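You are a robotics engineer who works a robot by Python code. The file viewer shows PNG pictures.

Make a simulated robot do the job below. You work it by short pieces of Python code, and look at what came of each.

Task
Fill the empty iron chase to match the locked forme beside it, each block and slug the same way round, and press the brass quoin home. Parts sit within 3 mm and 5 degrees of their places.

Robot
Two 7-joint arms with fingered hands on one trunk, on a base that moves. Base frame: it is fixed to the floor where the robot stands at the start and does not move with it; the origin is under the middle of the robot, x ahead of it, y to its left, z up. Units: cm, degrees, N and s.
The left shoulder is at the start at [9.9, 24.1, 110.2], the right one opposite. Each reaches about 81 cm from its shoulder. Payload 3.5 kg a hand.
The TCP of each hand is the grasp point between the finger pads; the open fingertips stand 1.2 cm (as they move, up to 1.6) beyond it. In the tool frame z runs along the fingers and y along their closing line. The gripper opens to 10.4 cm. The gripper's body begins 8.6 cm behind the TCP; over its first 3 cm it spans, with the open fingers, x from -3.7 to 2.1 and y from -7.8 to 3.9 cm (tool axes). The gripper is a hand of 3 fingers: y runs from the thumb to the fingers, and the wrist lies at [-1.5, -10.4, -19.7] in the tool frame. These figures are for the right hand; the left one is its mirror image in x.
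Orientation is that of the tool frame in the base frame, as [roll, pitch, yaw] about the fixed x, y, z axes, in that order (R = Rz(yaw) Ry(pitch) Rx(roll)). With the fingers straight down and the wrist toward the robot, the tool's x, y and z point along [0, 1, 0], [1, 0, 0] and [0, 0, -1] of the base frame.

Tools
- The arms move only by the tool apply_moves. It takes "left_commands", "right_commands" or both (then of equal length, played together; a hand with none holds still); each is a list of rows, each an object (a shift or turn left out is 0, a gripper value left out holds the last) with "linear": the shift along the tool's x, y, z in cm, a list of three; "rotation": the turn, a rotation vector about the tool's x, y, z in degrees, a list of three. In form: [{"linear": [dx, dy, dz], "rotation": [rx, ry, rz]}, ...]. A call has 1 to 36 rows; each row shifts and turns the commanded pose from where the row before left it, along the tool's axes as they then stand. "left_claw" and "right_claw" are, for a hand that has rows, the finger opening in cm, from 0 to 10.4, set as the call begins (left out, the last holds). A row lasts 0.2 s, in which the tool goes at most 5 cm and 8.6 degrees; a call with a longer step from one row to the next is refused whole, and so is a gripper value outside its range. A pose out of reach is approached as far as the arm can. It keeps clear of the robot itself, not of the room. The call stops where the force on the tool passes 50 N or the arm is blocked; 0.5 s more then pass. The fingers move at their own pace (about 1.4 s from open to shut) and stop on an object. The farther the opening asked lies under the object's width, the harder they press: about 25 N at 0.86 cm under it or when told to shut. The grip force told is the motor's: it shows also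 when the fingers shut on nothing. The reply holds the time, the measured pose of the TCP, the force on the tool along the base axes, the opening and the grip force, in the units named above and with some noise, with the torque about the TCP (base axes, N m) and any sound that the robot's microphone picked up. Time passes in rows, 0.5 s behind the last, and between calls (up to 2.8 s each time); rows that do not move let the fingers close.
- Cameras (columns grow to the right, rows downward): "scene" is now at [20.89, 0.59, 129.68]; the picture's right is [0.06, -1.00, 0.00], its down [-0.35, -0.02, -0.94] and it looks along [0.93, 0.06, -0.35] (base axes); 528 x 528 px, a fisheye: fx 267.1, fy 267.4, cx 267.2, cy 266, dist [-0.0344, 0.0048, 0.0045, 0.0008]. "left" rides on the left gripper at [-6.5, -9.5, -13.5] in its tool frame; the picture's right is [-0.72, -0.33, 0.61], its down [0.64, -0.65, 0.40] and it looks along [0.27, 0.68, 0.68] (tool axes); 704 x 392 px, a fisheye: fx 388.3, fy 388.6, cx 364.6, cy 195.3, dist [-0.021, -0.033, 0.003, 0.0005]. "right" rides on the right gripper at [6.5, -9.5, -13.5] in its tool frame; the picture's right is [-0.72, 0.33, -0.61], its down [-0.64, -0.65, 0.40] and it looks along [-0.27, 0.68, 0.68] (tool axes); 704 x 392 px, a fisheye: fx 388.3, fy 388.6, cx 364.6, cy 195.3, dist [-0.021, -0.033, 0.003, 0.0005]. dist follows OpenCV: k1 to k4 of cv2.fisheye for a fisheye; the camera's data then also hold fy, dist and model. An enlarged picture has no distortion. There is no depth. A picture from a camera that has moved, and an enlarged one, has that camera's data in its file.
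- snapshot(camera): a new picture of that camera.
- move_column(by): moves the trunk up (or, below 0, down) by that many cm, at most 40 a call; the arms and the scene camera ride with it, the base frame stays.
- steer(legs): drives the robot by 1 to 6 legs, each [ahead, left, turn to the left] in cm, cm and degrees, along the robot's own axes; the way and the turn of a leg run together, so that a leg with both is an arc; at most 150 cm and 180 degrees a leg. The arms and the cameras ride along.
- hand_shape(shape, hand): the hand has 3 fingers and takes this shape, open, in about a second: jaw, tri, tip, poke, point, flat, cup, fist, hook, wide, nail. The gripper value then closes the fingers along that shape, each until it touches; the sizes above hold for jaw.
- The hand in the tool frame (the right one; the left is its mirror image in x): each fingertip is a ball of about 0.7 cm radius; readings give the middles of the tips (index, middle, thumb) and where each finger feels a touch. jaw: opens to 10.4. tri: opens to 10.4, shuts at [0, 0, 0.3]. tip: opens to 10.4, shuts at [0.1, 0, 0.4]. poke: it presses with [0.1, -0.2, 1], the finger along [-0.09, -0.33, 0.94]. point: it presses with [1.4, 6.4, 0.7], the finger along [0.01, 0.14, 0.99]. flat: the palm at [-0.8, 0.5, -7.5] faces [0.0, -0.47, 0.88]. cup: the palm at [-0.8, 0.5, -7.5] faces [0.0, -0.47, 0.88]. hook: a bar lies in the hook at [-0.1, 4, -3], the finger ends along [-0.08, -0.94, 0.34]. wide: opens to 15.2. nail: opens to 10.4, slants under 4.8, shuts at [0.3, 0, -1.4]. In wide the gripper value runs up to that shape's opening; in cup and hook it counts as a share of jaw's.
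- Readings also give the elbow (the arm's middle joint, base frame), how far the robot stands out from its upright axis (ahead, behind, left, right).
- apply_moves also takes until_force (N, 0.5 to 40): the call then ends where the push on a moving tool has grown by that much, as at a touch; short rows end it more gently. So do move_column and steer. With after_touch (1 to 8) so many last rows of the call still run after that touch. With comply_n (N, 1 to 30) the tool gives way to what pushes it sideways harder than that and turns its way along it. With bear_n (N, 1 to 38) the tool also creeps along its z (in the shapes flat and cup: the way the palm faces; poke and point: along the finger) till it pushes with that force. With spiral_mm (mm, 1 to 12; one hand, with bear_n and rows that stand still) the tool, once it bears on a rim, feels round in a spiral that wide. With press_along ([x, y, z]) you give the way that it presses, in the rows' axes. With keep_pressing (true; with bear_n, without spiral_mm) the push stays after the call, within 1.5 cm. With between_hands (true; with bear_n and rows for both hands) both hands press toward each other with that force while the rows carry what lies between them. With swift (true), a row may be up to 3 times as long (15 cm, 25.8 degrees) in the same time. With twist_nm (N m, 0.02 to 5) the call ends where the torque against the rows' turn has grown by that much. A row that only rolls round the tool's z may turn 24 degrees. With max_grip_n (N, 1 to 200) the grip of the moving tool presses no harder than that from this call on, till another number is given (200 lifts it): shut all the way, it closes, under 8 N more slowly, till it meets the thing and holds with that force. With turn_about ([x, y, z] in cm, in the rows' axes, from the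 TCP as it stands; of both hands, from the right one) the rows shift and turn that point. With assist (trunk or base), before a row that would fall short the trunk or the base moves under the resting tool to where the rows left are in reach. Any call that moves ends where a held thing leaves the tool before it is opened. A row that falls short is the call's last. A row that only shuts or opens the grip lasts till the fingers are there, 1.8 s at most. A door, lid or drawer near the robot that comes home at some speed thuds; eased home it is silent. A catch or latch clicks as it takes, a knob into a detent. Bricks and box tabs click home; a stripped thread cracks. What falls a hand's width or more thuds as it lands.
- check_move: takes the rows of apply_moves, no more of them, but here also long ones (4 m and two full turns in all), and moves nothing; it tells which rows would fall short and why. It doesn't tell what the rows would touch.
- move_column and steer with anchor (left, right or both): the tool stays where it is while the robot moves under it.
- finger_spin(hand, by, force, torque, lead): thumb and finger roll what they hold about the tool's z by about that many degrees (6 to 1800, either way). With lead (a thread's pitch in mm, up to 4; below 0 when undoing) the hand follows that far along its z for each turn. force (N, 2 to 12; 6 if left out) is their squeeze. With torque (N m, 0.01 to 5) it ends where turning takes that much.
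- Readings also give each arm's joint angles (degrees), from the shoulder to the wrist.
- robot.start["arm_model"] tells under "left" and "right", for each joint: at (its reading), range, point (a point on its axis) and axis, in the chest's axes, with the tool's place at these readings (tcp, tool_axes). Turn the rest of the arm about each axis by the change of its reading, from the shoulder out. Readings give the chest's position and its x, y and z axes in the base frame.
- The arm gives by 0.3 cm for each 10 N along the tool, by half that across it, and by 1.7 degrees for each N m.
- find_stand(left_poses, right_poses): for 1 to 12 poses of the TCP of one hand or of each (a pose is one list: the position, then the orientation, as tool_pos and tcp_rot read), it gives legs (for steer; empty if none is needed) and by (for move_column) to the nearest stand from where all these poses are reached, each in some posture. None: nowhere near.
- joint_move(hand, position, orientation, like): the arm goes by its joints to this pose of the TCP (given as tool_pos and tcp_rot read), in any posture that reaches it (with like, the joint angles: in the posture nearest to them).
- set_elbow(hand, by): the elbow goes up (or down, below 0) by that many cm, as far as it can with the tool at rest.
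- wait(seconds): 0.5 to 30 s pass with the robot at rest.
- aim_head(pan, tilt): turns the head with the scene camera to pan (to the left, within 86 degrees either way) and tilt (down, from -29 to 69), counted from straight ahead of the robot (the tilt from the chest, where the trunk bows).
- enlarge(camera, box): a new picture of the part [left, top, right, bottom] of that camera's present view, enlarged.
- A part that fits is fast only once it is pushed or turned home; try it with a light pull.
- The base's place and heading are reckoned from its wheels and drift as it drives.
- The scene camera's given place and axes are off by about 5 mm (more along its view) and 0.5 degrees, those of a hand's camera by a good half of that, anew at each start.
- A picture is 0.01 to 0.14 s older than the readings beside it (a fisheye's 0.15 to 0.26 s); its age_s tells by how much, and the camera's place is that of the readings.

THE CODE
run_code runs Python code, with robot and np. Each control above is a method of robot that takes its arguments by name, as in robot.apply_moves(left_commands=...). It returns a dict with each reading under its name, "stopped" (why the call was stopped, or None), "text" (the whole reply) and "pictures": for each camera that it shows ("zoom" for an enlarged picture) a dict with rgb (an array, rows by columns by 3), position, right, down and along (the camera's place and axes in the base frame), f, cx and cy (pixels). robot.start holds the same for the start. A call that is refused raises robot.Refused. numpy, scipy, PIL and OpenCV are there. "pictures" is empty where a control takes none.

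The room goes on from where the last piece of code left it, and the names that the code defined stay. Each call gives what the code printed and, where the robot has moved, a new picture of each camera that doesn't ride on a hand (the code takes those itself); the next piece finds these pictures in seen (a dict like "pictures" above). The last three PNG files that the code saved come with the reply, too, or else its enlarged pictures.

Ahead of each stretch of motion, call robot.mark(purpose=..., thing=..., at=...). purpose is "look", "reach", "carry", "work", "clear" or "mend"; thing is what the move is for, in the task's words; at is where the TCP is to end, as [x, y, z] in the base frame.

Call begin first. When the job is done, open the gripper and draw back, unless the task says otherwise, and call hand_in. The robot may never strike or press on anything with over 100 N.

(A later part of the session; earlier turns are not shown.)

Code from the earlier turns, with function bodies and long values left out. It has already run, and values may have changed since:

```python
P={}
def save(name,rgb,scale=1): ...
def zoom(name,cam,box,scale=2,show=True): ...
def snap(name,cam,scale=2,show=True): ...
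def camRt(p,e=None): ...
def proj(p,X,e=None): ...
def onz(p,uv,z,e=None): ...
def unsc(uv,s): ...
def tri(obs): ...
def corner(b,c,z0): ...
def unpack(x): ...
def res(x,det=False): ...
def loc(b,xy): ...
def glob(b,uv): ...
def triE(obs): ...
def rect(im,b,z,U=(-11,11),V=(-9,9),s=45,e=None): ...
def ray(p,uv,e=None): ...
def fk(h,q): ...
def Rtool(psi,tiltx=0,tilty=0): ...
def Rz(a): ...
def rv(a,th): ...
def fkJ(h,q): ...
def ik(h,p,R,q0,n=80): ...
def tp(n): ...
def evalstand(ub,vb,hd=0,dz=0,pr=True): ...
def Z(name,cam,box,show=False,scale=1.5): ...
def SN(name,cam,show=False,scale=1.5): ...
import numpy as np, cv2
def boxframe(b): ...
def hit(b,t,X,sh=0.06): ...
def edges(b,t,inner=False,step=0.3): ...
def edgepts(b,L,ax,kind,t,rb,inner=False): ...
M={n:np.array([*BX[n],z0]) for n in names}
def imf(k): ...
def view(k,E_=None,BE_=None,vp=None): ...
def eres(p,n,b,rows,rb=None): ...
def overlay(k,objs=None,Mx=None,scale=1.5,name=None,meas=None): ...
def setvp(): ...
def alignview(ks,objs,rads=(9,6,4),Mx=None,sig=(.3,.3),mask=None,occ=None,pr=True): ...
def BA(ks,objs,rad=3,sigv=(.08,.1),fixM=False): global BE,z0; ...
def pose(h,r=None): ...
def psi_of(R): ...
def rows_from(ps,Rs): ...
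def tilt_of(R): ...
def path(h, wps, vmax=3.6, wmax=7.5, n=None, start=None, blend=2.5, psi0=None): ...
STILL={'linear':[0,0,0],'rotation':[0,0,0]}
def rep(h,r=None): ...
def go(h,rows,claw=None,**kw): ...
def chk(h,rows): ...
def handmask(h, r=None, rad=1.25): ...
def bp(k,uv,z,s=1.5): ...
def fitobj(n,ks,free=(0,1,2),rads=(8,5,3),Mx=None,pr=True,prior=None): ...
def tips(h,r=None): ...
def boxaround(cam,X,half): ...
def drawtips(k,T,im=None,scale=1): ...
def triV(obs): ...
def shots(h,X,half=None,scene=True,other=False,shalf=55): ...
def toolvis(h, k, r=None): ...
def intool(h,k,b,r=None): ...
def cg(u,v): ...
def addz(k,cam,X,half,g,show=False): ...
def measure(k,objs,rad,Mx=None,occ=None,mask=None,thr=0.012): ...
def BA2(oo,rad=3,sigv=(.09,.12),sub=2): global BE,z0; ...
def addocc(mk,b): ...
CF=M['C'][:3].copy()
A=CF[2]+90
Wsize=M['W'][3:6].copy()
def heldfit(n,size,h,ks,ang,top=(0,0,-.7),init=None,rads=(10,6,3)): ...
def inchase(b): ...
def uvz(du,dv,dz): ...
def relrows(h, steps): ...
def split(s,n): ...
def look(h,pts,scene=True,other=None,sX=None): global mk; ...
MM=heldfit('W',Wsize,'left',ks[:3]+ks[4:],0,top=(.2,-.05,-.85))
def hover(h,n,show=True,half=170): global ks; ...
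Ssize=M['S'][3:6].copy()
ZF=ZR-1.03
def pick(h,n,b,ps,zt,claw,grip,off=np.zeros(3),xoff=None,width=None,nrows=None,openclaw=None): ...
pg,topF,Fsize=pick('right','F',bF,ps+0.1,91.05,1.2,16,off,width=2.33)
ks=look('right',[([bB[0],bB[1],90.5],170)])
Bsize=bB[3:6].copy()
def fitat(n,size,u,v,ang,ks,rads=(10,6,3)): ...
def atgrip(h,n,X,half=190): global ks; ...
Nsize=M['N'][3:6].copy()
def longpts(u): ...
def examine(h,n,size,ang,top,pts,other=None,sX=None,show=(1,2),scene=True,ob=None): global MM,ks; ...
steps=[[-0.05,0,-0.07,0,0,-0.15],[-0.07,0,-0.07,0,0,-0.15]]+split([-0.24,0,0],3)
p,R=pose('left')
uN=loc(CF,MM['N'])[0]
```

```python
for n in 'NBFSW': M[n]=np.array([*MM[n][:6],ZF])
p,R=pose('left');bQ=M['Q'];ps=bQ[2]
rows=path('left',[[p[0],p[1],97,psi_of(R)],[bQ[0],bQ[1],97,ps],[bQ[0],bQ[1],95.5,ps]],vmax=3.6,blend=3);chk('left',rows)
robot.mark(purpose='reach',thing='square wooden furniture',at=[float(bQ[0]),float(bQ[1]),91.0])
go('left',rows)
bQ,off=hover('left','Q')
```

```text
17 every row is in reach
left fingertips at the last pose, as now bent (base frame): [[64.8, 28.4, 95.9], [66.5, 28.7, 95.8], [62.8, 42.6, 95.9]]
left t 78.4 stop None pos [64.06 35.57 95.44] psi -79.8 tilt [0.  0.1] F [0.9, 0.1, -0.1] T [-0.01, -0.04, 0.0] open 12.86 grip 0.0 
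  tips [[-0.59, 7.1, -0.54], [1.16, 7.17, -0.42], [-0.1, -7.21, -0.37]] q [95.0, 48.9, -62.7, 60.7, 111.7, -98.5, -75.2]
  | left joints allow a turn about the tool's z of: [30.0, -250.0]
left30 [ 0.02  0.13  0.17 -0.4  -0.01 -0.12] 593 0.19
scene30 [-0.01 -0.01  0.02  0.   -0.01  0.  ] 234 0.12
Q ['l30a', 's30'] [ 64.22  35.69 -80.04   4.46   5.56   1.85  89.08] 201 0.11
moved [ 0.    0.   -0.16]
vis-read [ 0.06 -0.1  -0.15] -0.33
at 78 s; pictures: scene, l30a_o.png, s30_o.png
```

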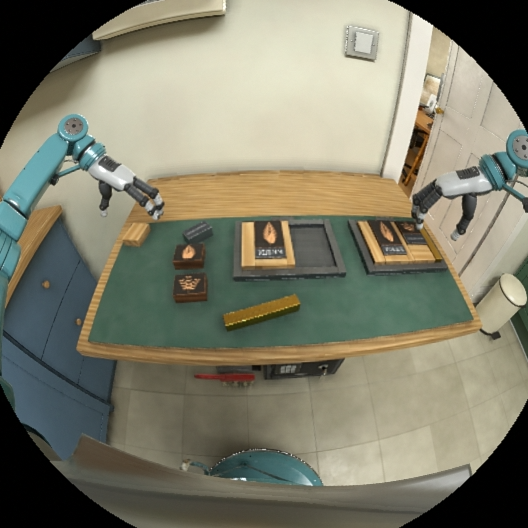

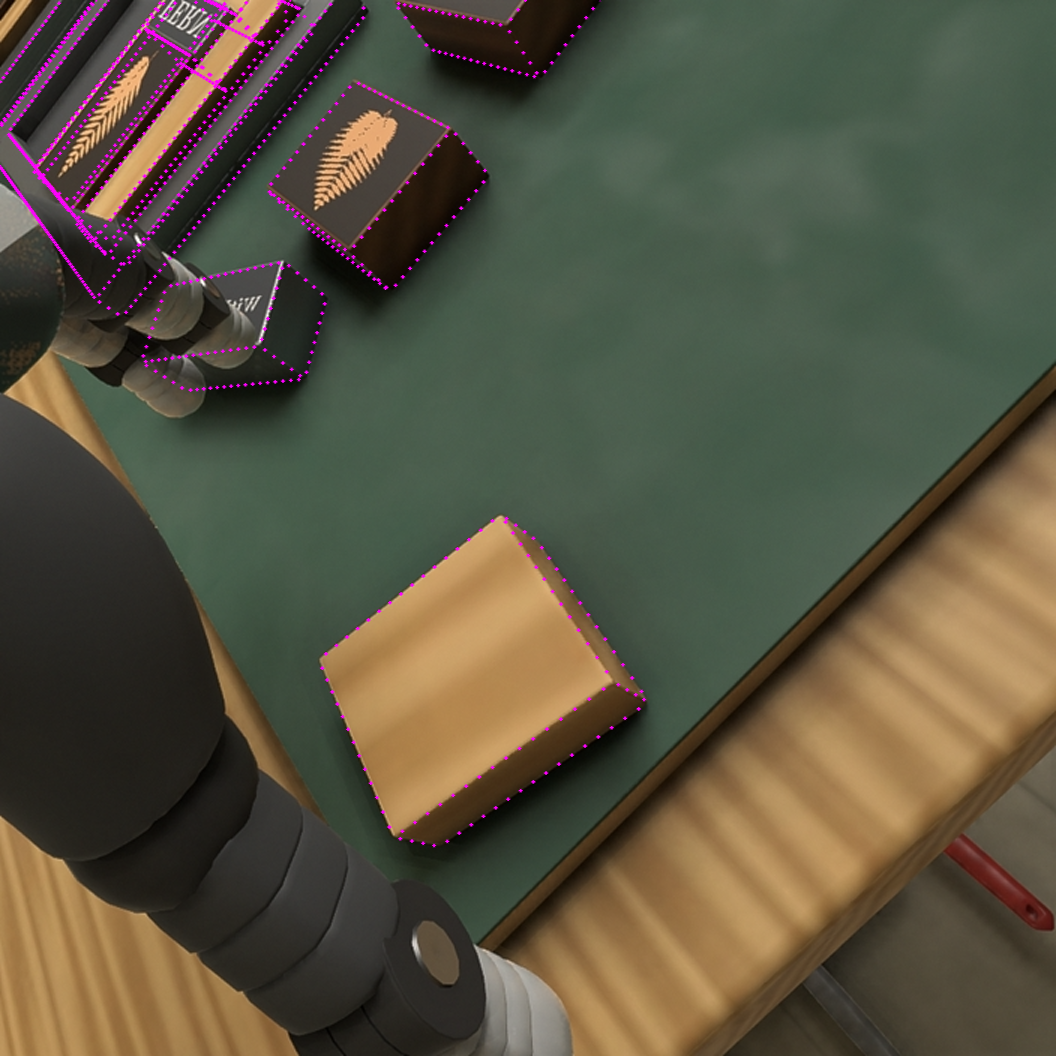

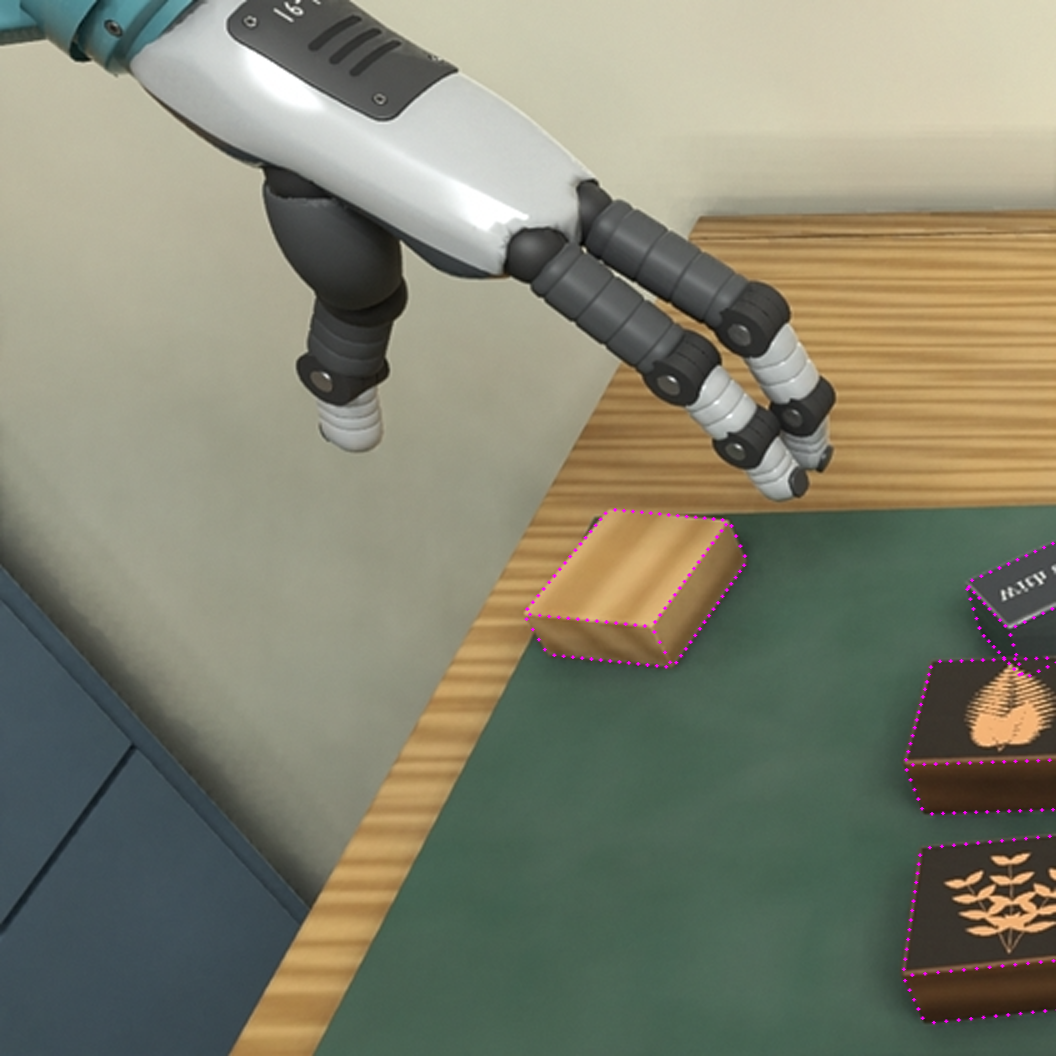

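```python
pg,topQ,Qsize=pick('left','Q',bQ,bQ[2]+0.2,91.03,3.4,11,off,width=4.2,nrows=7,openclaw=5.8);print(topQ)
examine('left','Q',Qsize,0,(topQ[0],0,topQ[2]),[([bQ[0],bQ[1],90.5],190)],show=(0,1))
```

```text
left t 80.2 stop None pos [64.02 35.77 90.98] psi -79.7 tilt [0.1 0.1] F [-0.2, -0.2, 0.3] T [-0.01, -0.01, 0.03] open 6.1 grip 0.1 
  tips [[-0.64, 3.62, 0.4], [1.1, 3.61, 0.45], [-0.02, -3.79, 0.3]] q [91.0, 50.2, -65.4, 61.8, 112.5, -93.5, -78.4]
  | left joints allow a turn about the tool's z of: [40.0, -260.0]
left t 81.5 stop None pos [64.02 35.77 90.98] psi -79.8 tilt [0.1 0.1] F [0.2, -0.7, -0.8] T [-0.01, 0.01, 0.0] open 3.97 grip 11.1 
  tips [[-0.59, 2.57, 0.47], [1.16, 2.64, 0.41], [-0.08, -2.79, 0.27]] q [91.0, 50.2, -65.4, 61.8, 112.5, -93.5, -78.4]
  | left_mean force: [-0.01, -0.24, 0.11]
  | left_touch: [[-0.63, 2.15, 0.28], [1.09, 2.26, 0.41], [0.02, -2.4, 0.36]]
  | right_mean force: [0.01, -0.08, 0.02]
  | left joints allow a turn about the tool's z of: [40.0, -260.0]
[ 0.14035341 -0.00192551 -0.09586368]
left31 [-0.03  0.01  0.01 -0.    0.01 -0.1 ] 708 0.19
scene31 [-0.01 -0.01  0.   -0.    0.   -0.  ] 135 0.14
Q ['l31a', 's31'] [ 64.19  35.79 -80.31   4.46   5.56   1.85  89.13  -0.75   0.31] 106 0.13
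  corner u,v [-35.31   3.5 ] above rim -1.36
  corner u,v [-34.24   8.96] above rim -1.43
  corner u,v [-30.93   2.64] above rim -1.38
  corner u,v [-29.86   8.1 ] above rim -1.45
  centre [-32.58   5.81] angle -11.08
(array([0.15, 0.  , 0.  ]), array([-0.008,  1.   ,  0.003]), array([ 0.016,  0.003, -1.   ]))
['l31a', 's31']
at 81 s; pictures: scene, l31a_o.png, s31_o.png
```

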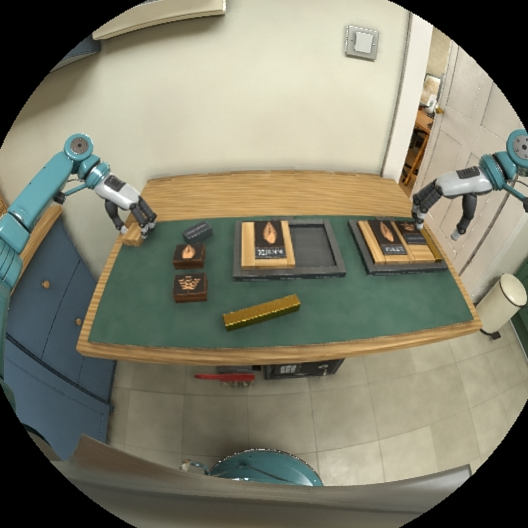

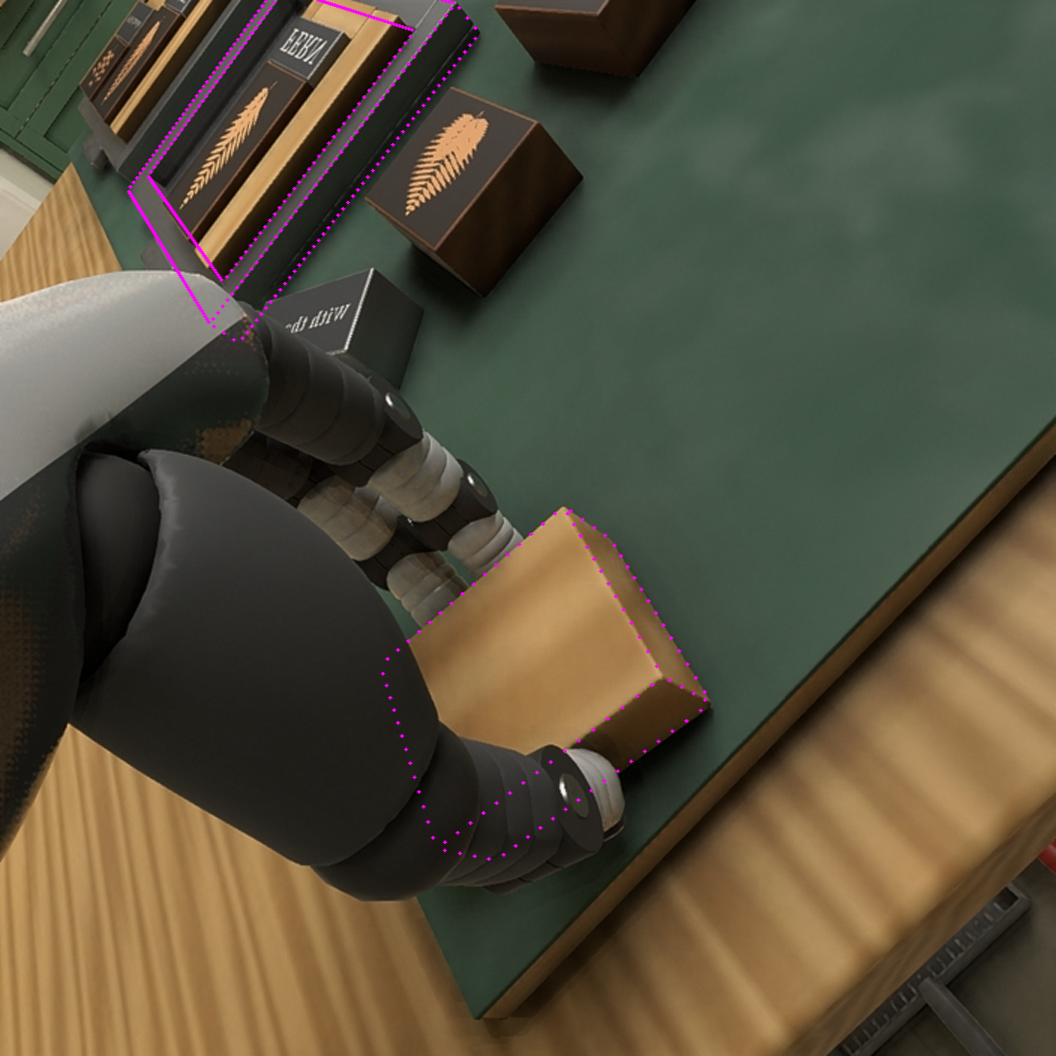

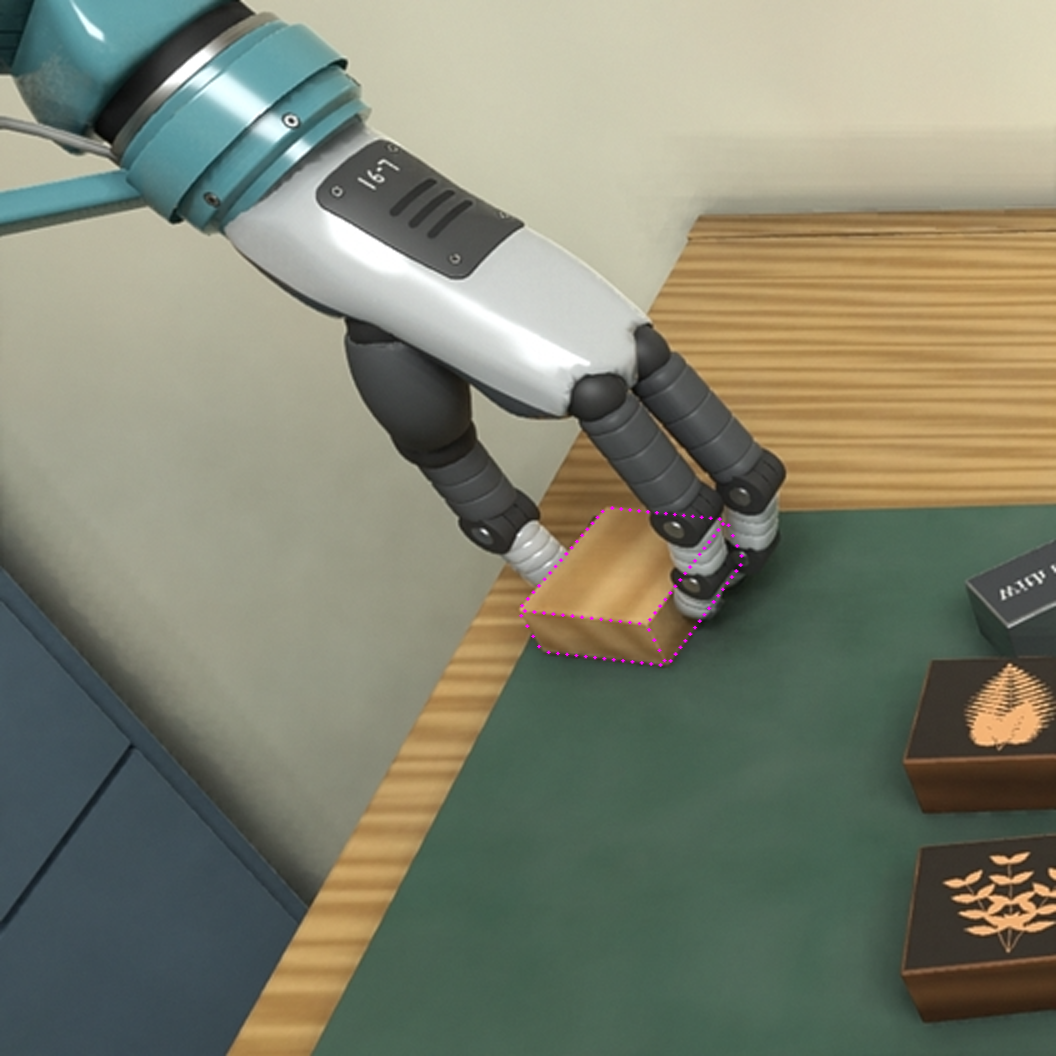

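```python
topQ=np.array([0.15,-0.05,0.0]);R=Rtool(A+0.4);xy=cg(4.05,-3.47)-(R@topQ)[:2]
rows=path('left',[[pg[0],pg[1],97,-79.8],[*xy,97,A+0.4],[*xy,93.6,A+0.4]],vmax=3.3,wmax=7,blend=2.5,psi0=-30);chk('left',rows)
robot.mark(purpose='carry',thing='square wooden furniture',at=[*map(float,xy),91.5])
go('left',rows)
examine('left','Q',Qsize,0,topQ,[([*cg(4,-2),90.8],195),([*cg(6,-6),90.8],70)],other='right',sX=[*cg(4,-3),90.8],show=(0,2,3))
```

```text
19 every row is in reach
left fingertips at the last pose, as now bent (base frame): [[71.4, -1.5, 93.3], [70.9, 0.1, 93.3], [66.2, -2.9, 93.4]]
left t 85.8 stop None pos [68.75 -1.86 93.62] psi 21.3 tilt [ 0.3 -0.1] F [0.5, -0.7, -0.3] T [-0.02, -0.01, 0.01] open 3.98 grip 11.2 
  tips [[-0.59, 2.57, 0.47], [1.16, 2.64, 0.41], [-0.08, -2.79, 0.27]] q [104.7, 4.4, -84.8, 93.7, 55.1, -99.4, 94.1]
  | left_touch: [[-0.63, 2.17, 0.4], [1.1, 2.22, 0.41], [0.03, -2.34, 0.33]]
  | left joints allow a turn about the tool's z of: [150.0, -70.0]
left32 [-0.02 -0.    0.04  0.1   0.01  0.04] 614 0.09
scene32 [ 0.02 -0.01  0.05 -0.    0.   -0.02] 641 0.19
right32 [-0.13  0.16 -0.07 -0.13  0.02 -0.1 ] 906 0.12
Q ['l32a', 'l32b', 's32', 'r32', 'r32w'] [68.67 -1.85 21.4   4.46  5.56  1.85 91.93 -0.02  0.43] 260 0.17
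  corner u,v [ 7.01 -5.55] above rim 1.41
  corner u,v [ 1.45 -5.62] above rim 1.4
  corner u,v [ 6.96 -1.1 ] above rim 1.37
  corner u,v [ 1.4  -1.16] above rim 1.37
  centre [ 4.2  -3.35] angle 0.63
(array([-0.  , -0.08, -0.17]), array([0.   , 1.   , 0.001]), array([-0.001,  0.001, -1.   ]))
['l32a', 'l32b', 's32', 'r32', 'r32w']
at 86 s; pictures: scene, l32a_o.png, s32_o.png, r32_o.png
```

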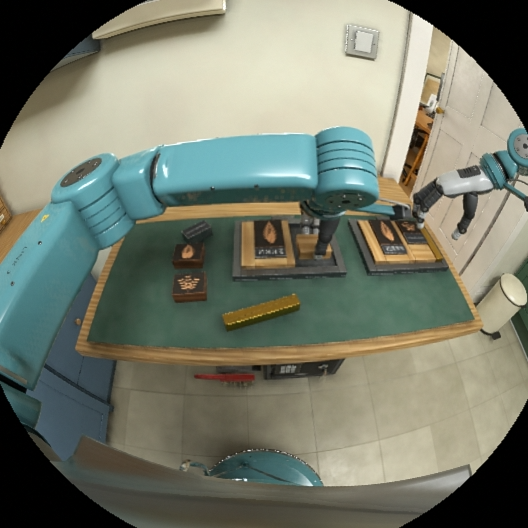

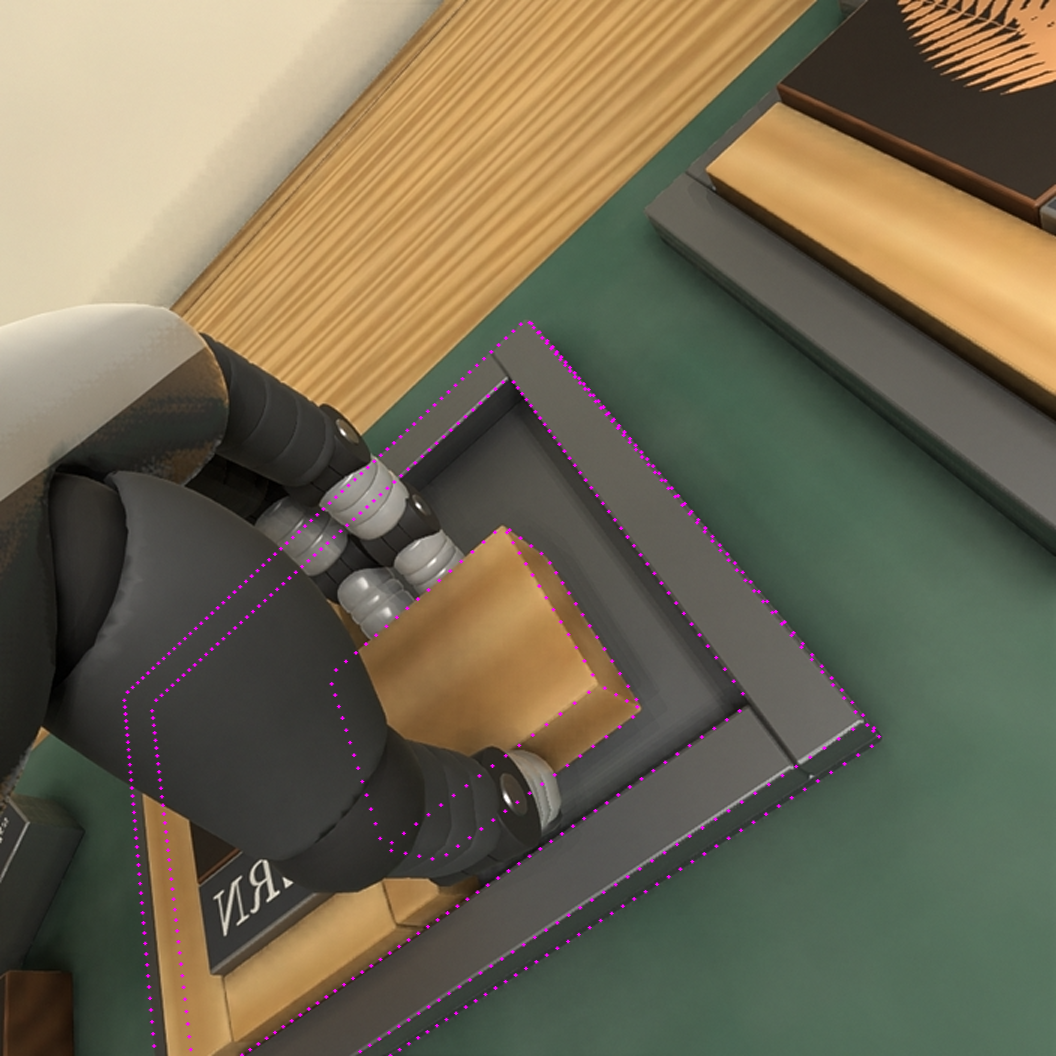

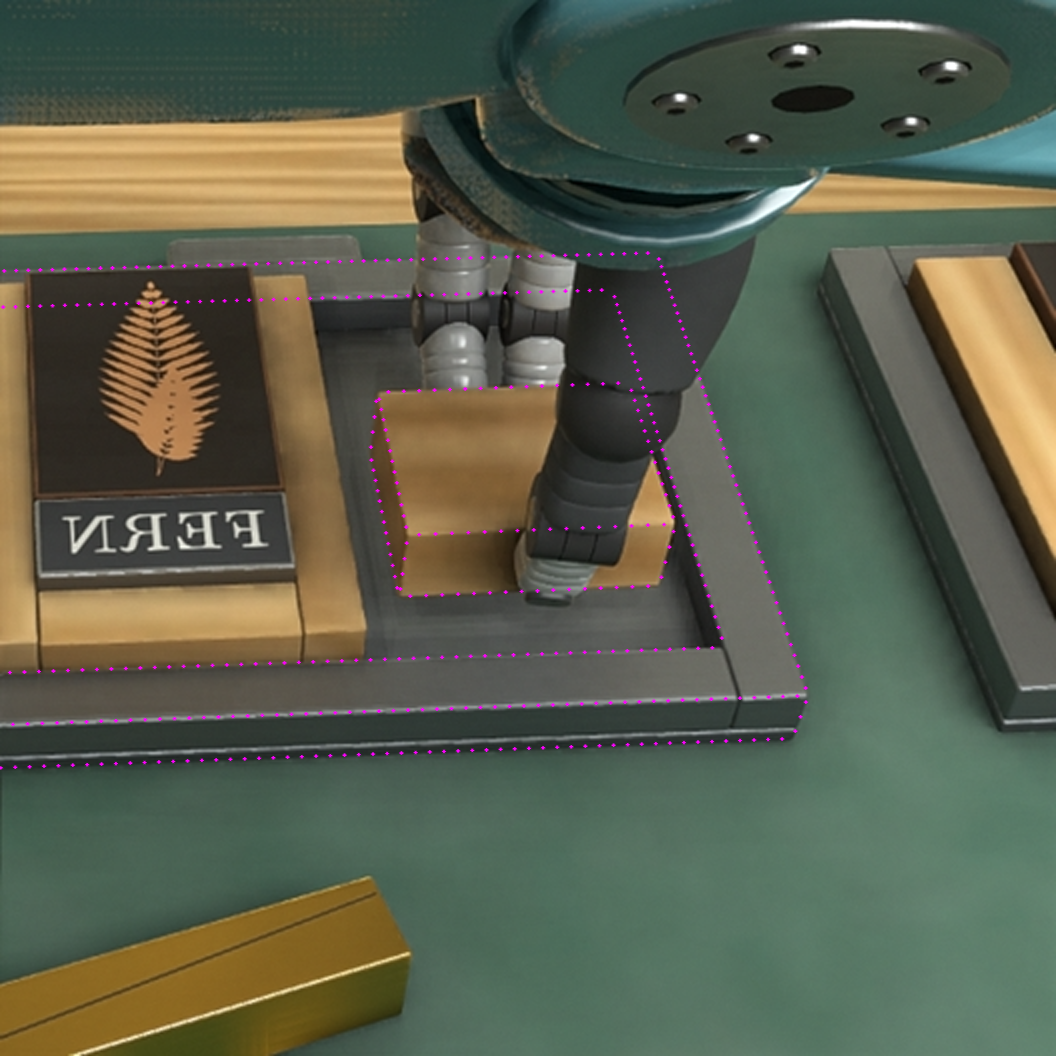

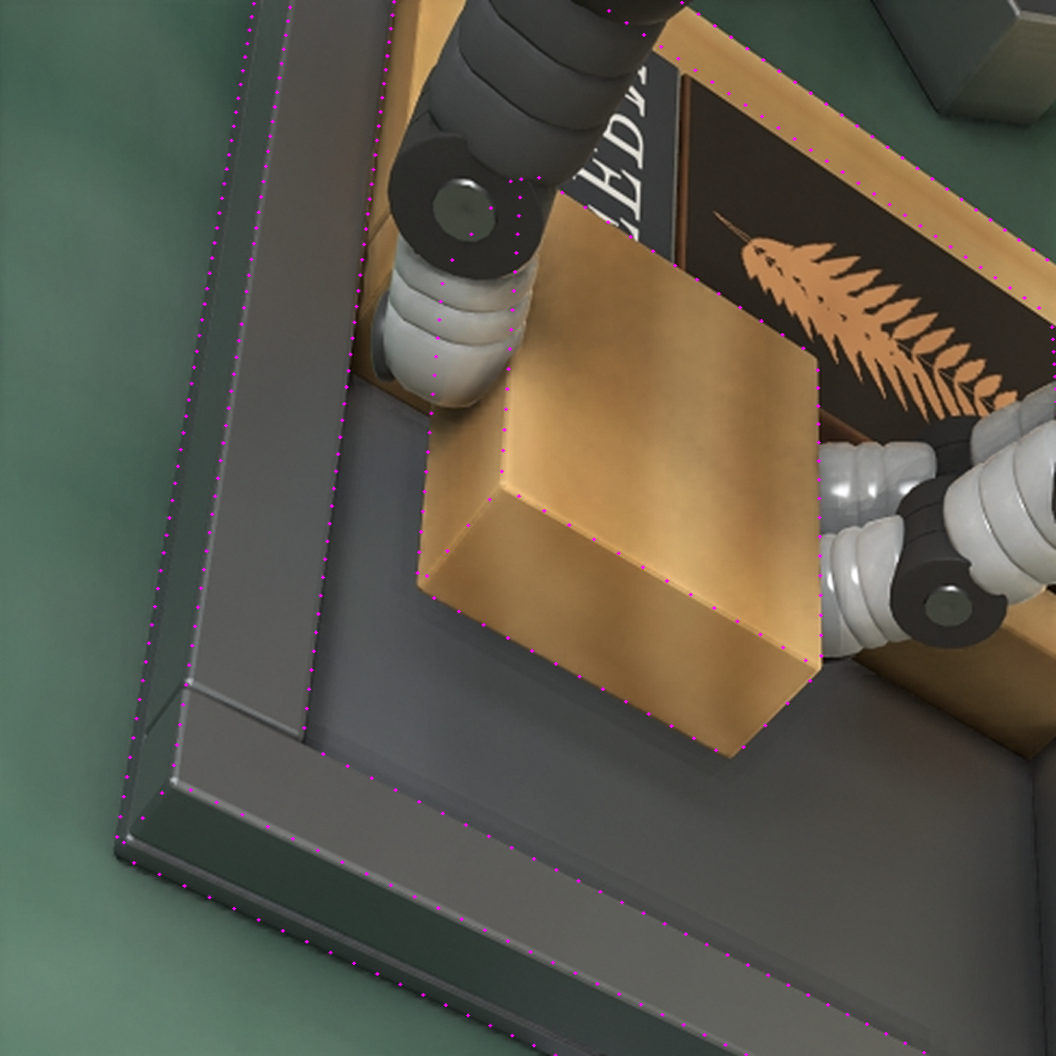

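```python
r=go('left',relrows('left',[[0,-0.06,-0.45,0,0,0.3],[0,-0.08,-0.65,0,0,0.3],[0,0,-0.45]]+split([0,0,-0.95],6)),until_force=2.2)
p,R=pose('left');assert p[2]<91.8
robot.mark(purpose='clear',thing='square wooden furniture',at=[float(p[0]),float(p[1]),97.0])
go('left',[STILL],claw=5.0)
examine('left','Q',Qsize,0,(0,-0.05,0.1),[([*cg(4,-2),90.8],195),([*cg(6,-6),90.8],70)],other='right',sX=[*cg(4,-3),90.8],show=(2,3))
```

```text
left t 87.7 stop stopped in row 7 (left hand): the force on the tool changed by as much as was asked; the commanded pose now lies on the row's line, as far along as the tool got pos [68.58 -1.8  91.86] psi 20.7 tilt [ 0.2 -0.1] F [1.0, -1.0, -0.4] T [-0.04, 0.07, 0.0] open 3.98 grip 10.6 
  tips [[-0.59, 2.57, 0.47], [1.16, 2.64, 0.41], [-0.08, -2.79, 0.27]] q [102.8, 4.6, -86.1, 94.4, 53.3, -98.2, 94.7]
  | left_touch: [[-0.62, 2.22, 0.39], [1.08, 2.23, 0.43], [0.03, -2.31, 0.29]]
  | left joints allow a turn about the tool's z of: [150.0, -70.0]
  | stopped in row 7 (left hand): the force on the tool changed by as much as was asked; the commanded pose now lies on the row's line, as far along as the tool got
Traceback (most recent call last):
  File "code60", line 3, in <module>
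    p,R=pose('left');assert p[2]<91.8
                            ^^^^^^^^^
AssertionError
at 88 s; pictures: scene
```

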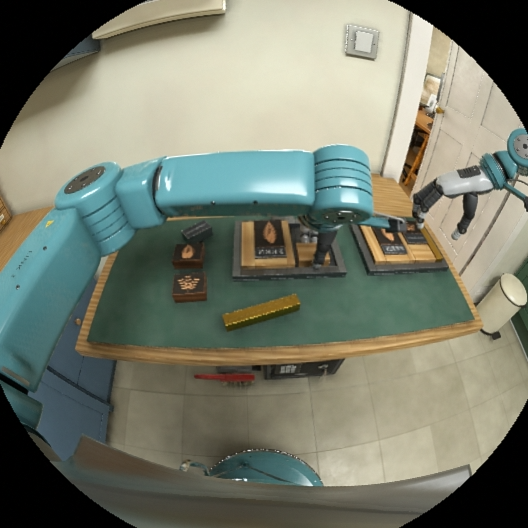

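```python
examine('left','Q',Qsize,0,(0,-0.05,-0.15),[([*cg(4,-2),90.8],195),([*cg(6,-6),90.8],70)],other='right',sX=[*cg(4,-3),90.8],show=(1,2,3))
```

```text
left33 [ 0.24 -0.01  0.13  0.07  0.   -0.01] 504 0.09
scene33 [ 0.02 -0.01  0.05 -0.01 -0.   -0.01] 596 0.16
right33 [-0.15  0.29 -0.01 -0.32  0.   -0.18] 812 0.12
Q ['l33a', 'l33b', 's33', 'r33', 'r33w'] [68.53 -1.93 20.77  4.46  5.56  1.85 90.04  0.18  0.36] 266 0.22
  corner u,v [ 7.01 -5.74] above rim -0.49
  corner u,v [ 1.44 -5.74] above rim -0.47
  corner u,v [ 7.01 -1.29] above rim -0.52
  corner u,v [ 1.44 -1.29] above rim -0.5
  centre [ 4.23 -3.51] angle -0.0
(array([ 0.03, -0.09, -0.27]), array([0.001, 1.   , 0.002]), array([-0.004,  0.002, -1.   ]))
['l33a', 'l33b', 's33', 'r33', 'r33w']
at 88 s; pictures: l33b_o.png, s33_o.png, r33_o.png
```

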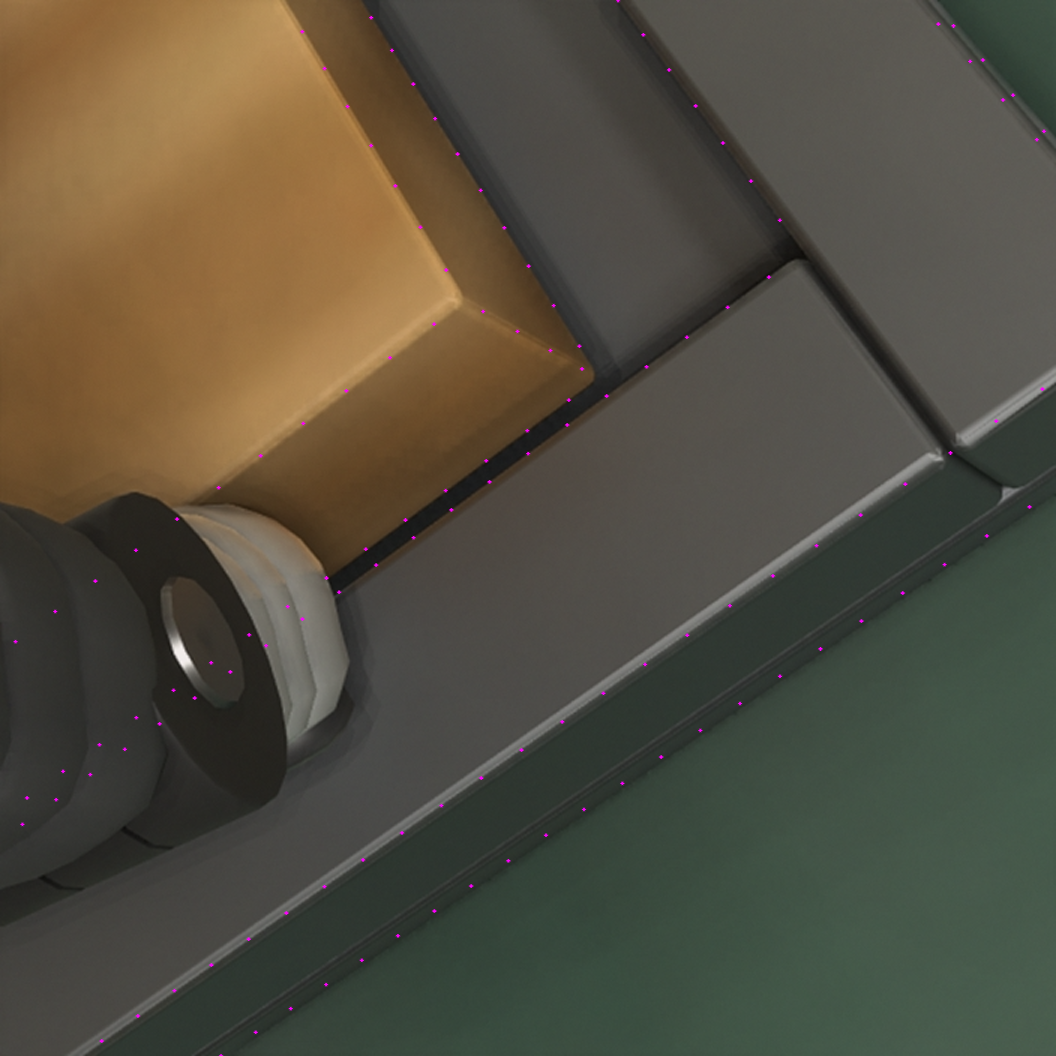

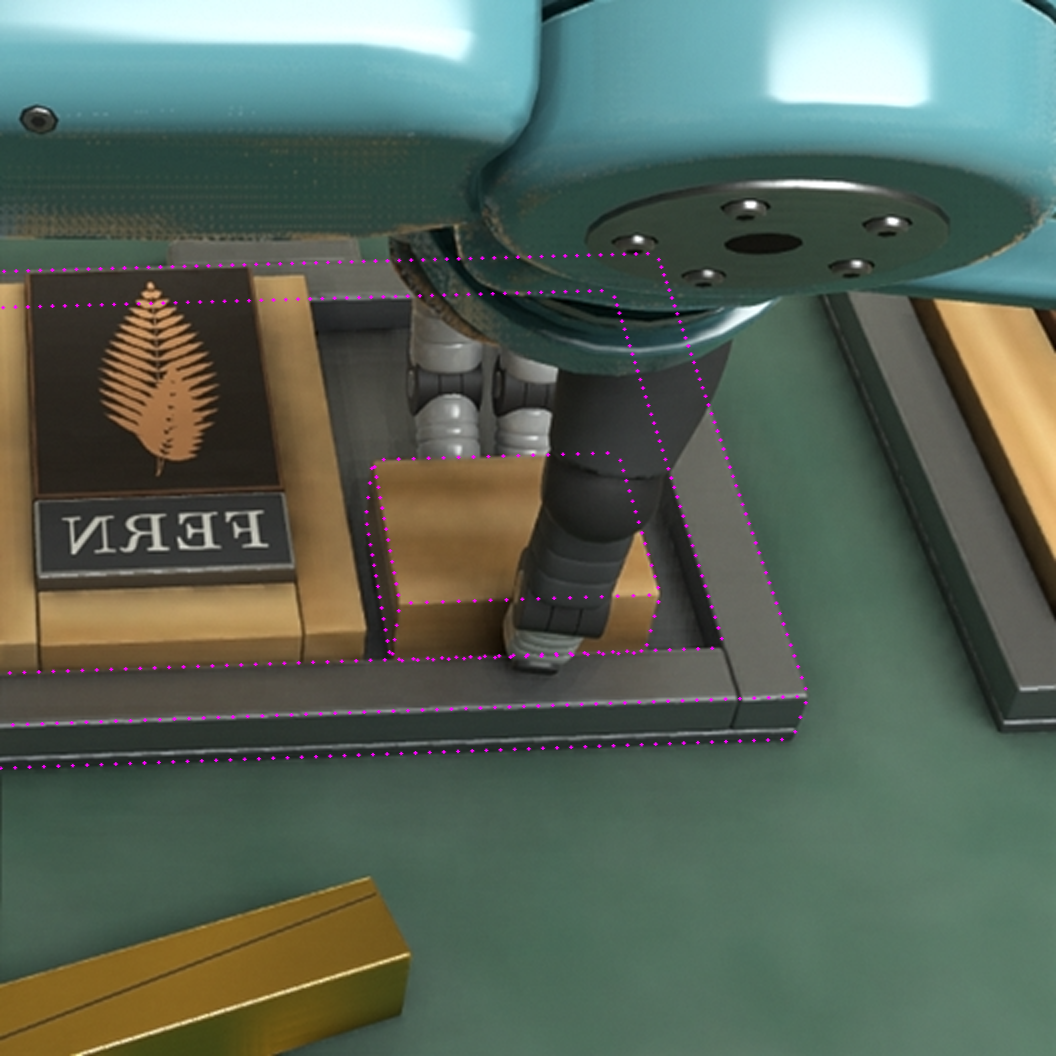

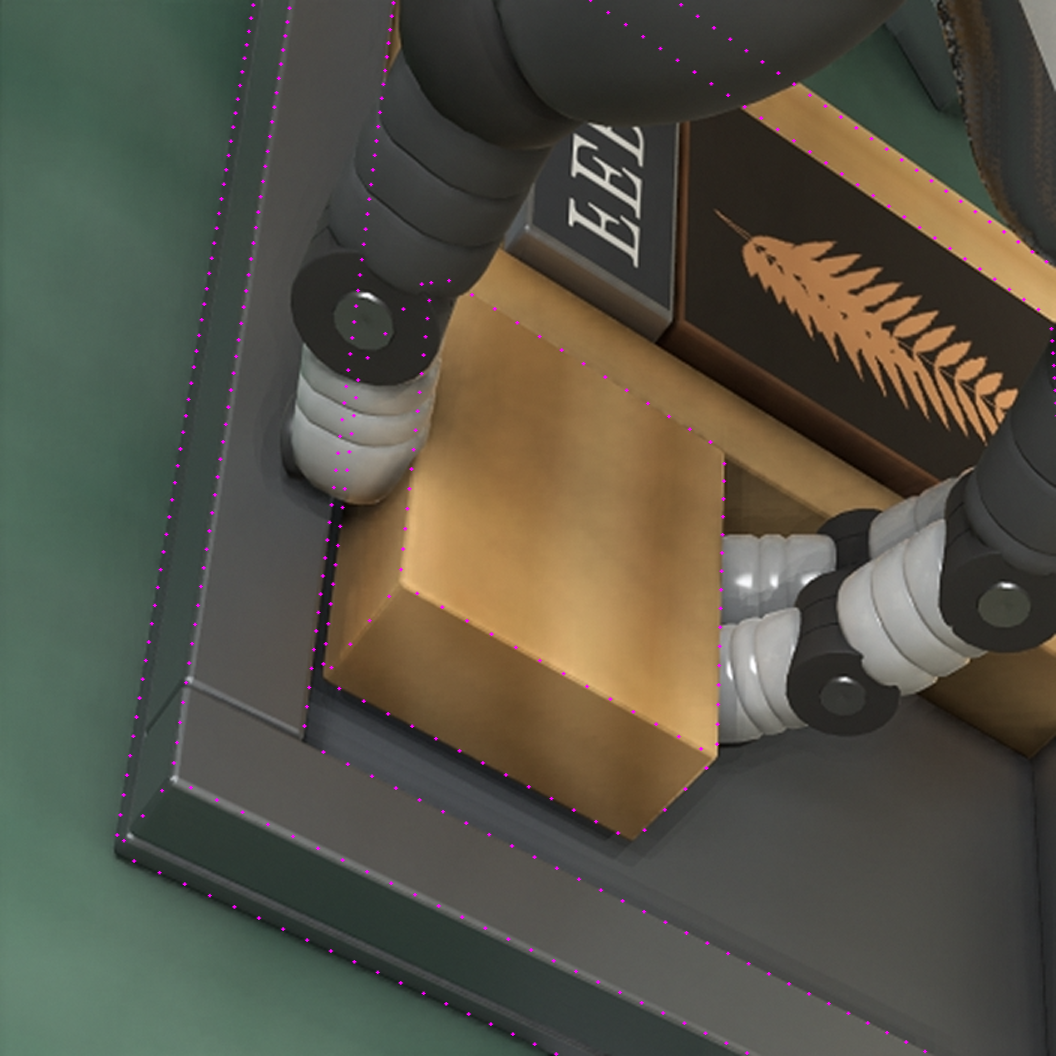

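```python
robot.mark(purpose='clear',thing='square wooden furniture',at=[float(p[0]),float(p[1]),97.0])
go('left',[{'linear':[0,0,-0.05],'rotation':[0,0,0]}]+[STILL],claw=5.0)
examine('left','Q',Qsize,0,(0,-0.05,0.3),[([*cg(4,-2),90.8],195),([*cg(6,-6),90.8],70)],other='right',sX=[*cg(4,-3),90.8],show=(3,))
assert abs(MM['Q'][6]-ZF)<0.15
M['Q']=np.array([*MM['Q'][:6],ZF])
p,R=pose('left');bT=M['T'];ps=bT[2]-90
rows=path('left',[[p[0],p[1],97.5,psi_of(R)],[bT[0],bT[1],97.5,ps],[bT[0],bT[1],95.5,ps]],vmax=3.6,wmax=8,blend=2.5,psi0=-50);chk('left',rows)
chk('left',path('left',[[p[0],p[1],97.5,psi_of(R)],[bT[0],bT[1],97.5,ps],[bT[0],bT[1],91,ps]],vmax=3.6,wmax=8,blend=2.5,psi0=-50))
```

```text
left t 89.1 stop None pos [68.58 -1.81 91.86] psi 20.7 tilt [ 0.1 -0.1] F [-0.5, -0.1, -0.5] T [0.03, 0.0, 0.0] open 4.87 grip 0.1 
  tips [[-0.62, 3.11, 0.43], [1.17, 3.21, 0.41], [0.03, -3.24, 0.26]] q [102.8, 4.6, -86.1, 94.4, 53.3, -98.2, 94.7]
  | left joints allow a turn about the tool's z of: [150.0, -70.0]
left34 [ 0.24 -0.    0.12  0.03  0.01 -0.  ] 487 0.09
scene34 [ 0.01 -0.    0.04 -0.01 -0.   -0.01] 594 0.15
right34 [-0.14  0.25 -0.03 -0.28  0.01 -0.18] 816 0.13
Q ['l34a', 'l34b', 's34', 'r34', 'r34w'] [68.62 -2.03 21.34  4.46  5.56  1.85 89.51  0.25 -0.07] 313 0.28
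  corner u,v [ 7.16 -5.67] above rim -1.04
  corner u,v [ 1.59 -5.72] above rim -1.02
  corner u,v [ 7.11 -1.21] above rim -1.04
  corner u,v [ 1.55 -1.26] above rim -1.02
  centre [ 4.36 -3.47] angle 0.56
(array([-0.09, -0.04,  0.28]), array([ 0.011,  1.   , -0.003]), array([-0.006, -0.003, -1.   ]))
['l34a', 'l34b', 's34', 'r34', 'r34w']
22 every row is in reach
left fingertips at the last pose, as now bent (base frame): [[66.0, 19.0, 95.1], [67.4, 18.1, 95.1], [69.9, 24.1, 95.2]]
23 every row is in reach
left fingertips at the last pose, as now bent (base frame): [[66.1, 19.0, 90.6], [67.4, 18.0, 90.6], [70.0, 24.1, 90.7]]
at 89 s; pictures: scene, r34_o.png
```

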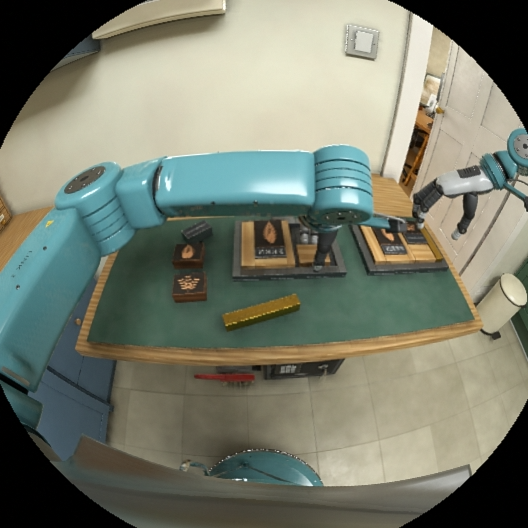

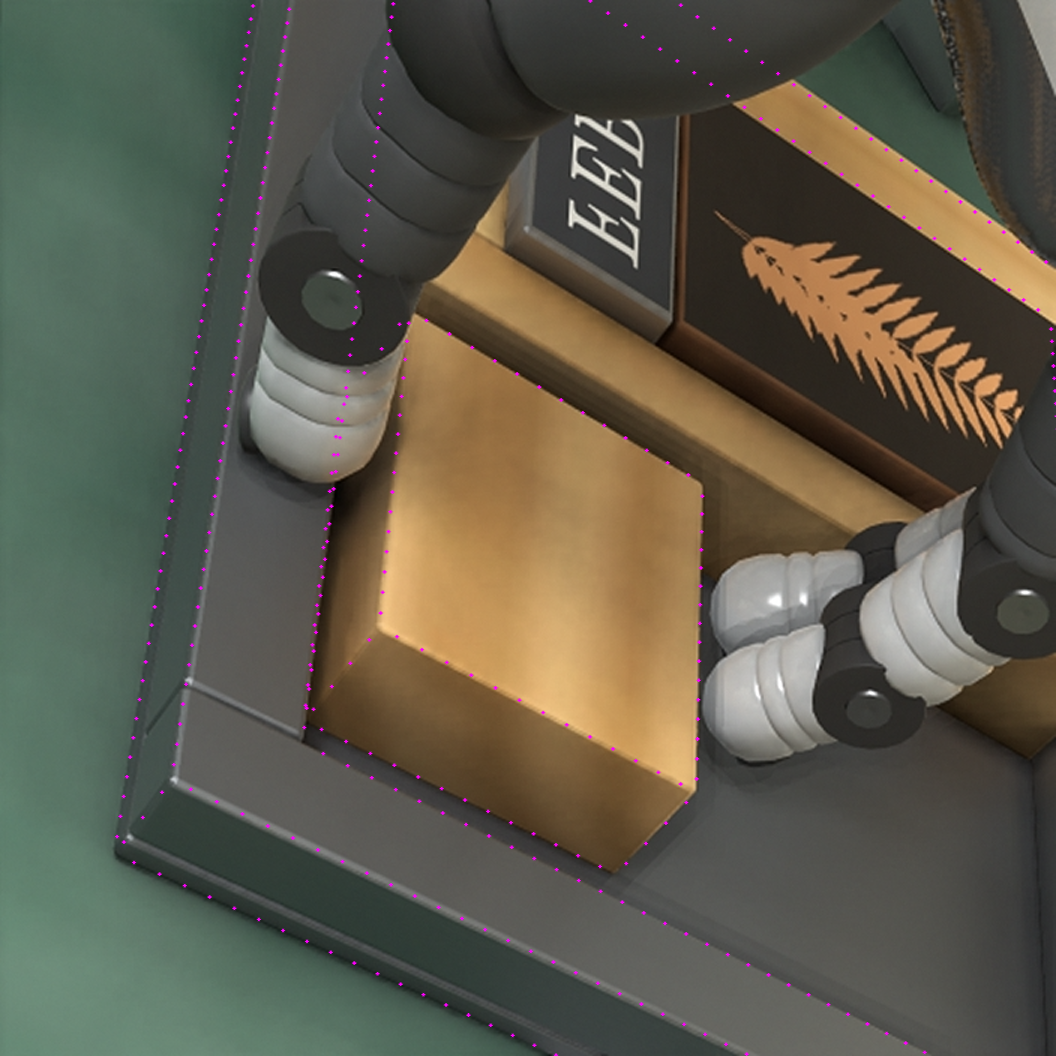

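```python
robot.mark(purpose='reach',thing='"With thanks" slug',at=[float(bT[0]),float(bT[1]),91.0])
go('left',rows)
bT,off=hover('left','T')
```

```text
left t 94.0 stop None pos [68.13 21.3  95.57] psi -121.9 tilt [-0.1 -0.2] F [0.2, -0.1, -1.6] T [0.0, 0.01, 0.01] open 4.99 grip 0.0 
  tips [[-0.59, 3.22, 0.43], [1.17, 3.21, 0.41], [0.03, -3.24, 0.26]] q [103.4, 19.0, -71.8, 38.9, 112.4, -114.5, -103.5]
  | left joints allow a turn about the tool's z of: [0.0, -270.0]
left35 [ 0.    0.19  0.34 -0.34  0.25  0.01] 437 0.22
scene35 [ 0.   -0.01 -0.06  0.04 -0.05 -0.09] 413 0.23
T ['l35a', 's35'] [ 68.12  21.51 -32.06   5.52   2.97   2.22  89.08] 127 0.15
moved [-0.01  0.02  0.26]
vis-read [ 0.06 -0.29 -0.23] -0.1
at 94 s; pictures: scene, l35a_o.png, s35_o.png
```

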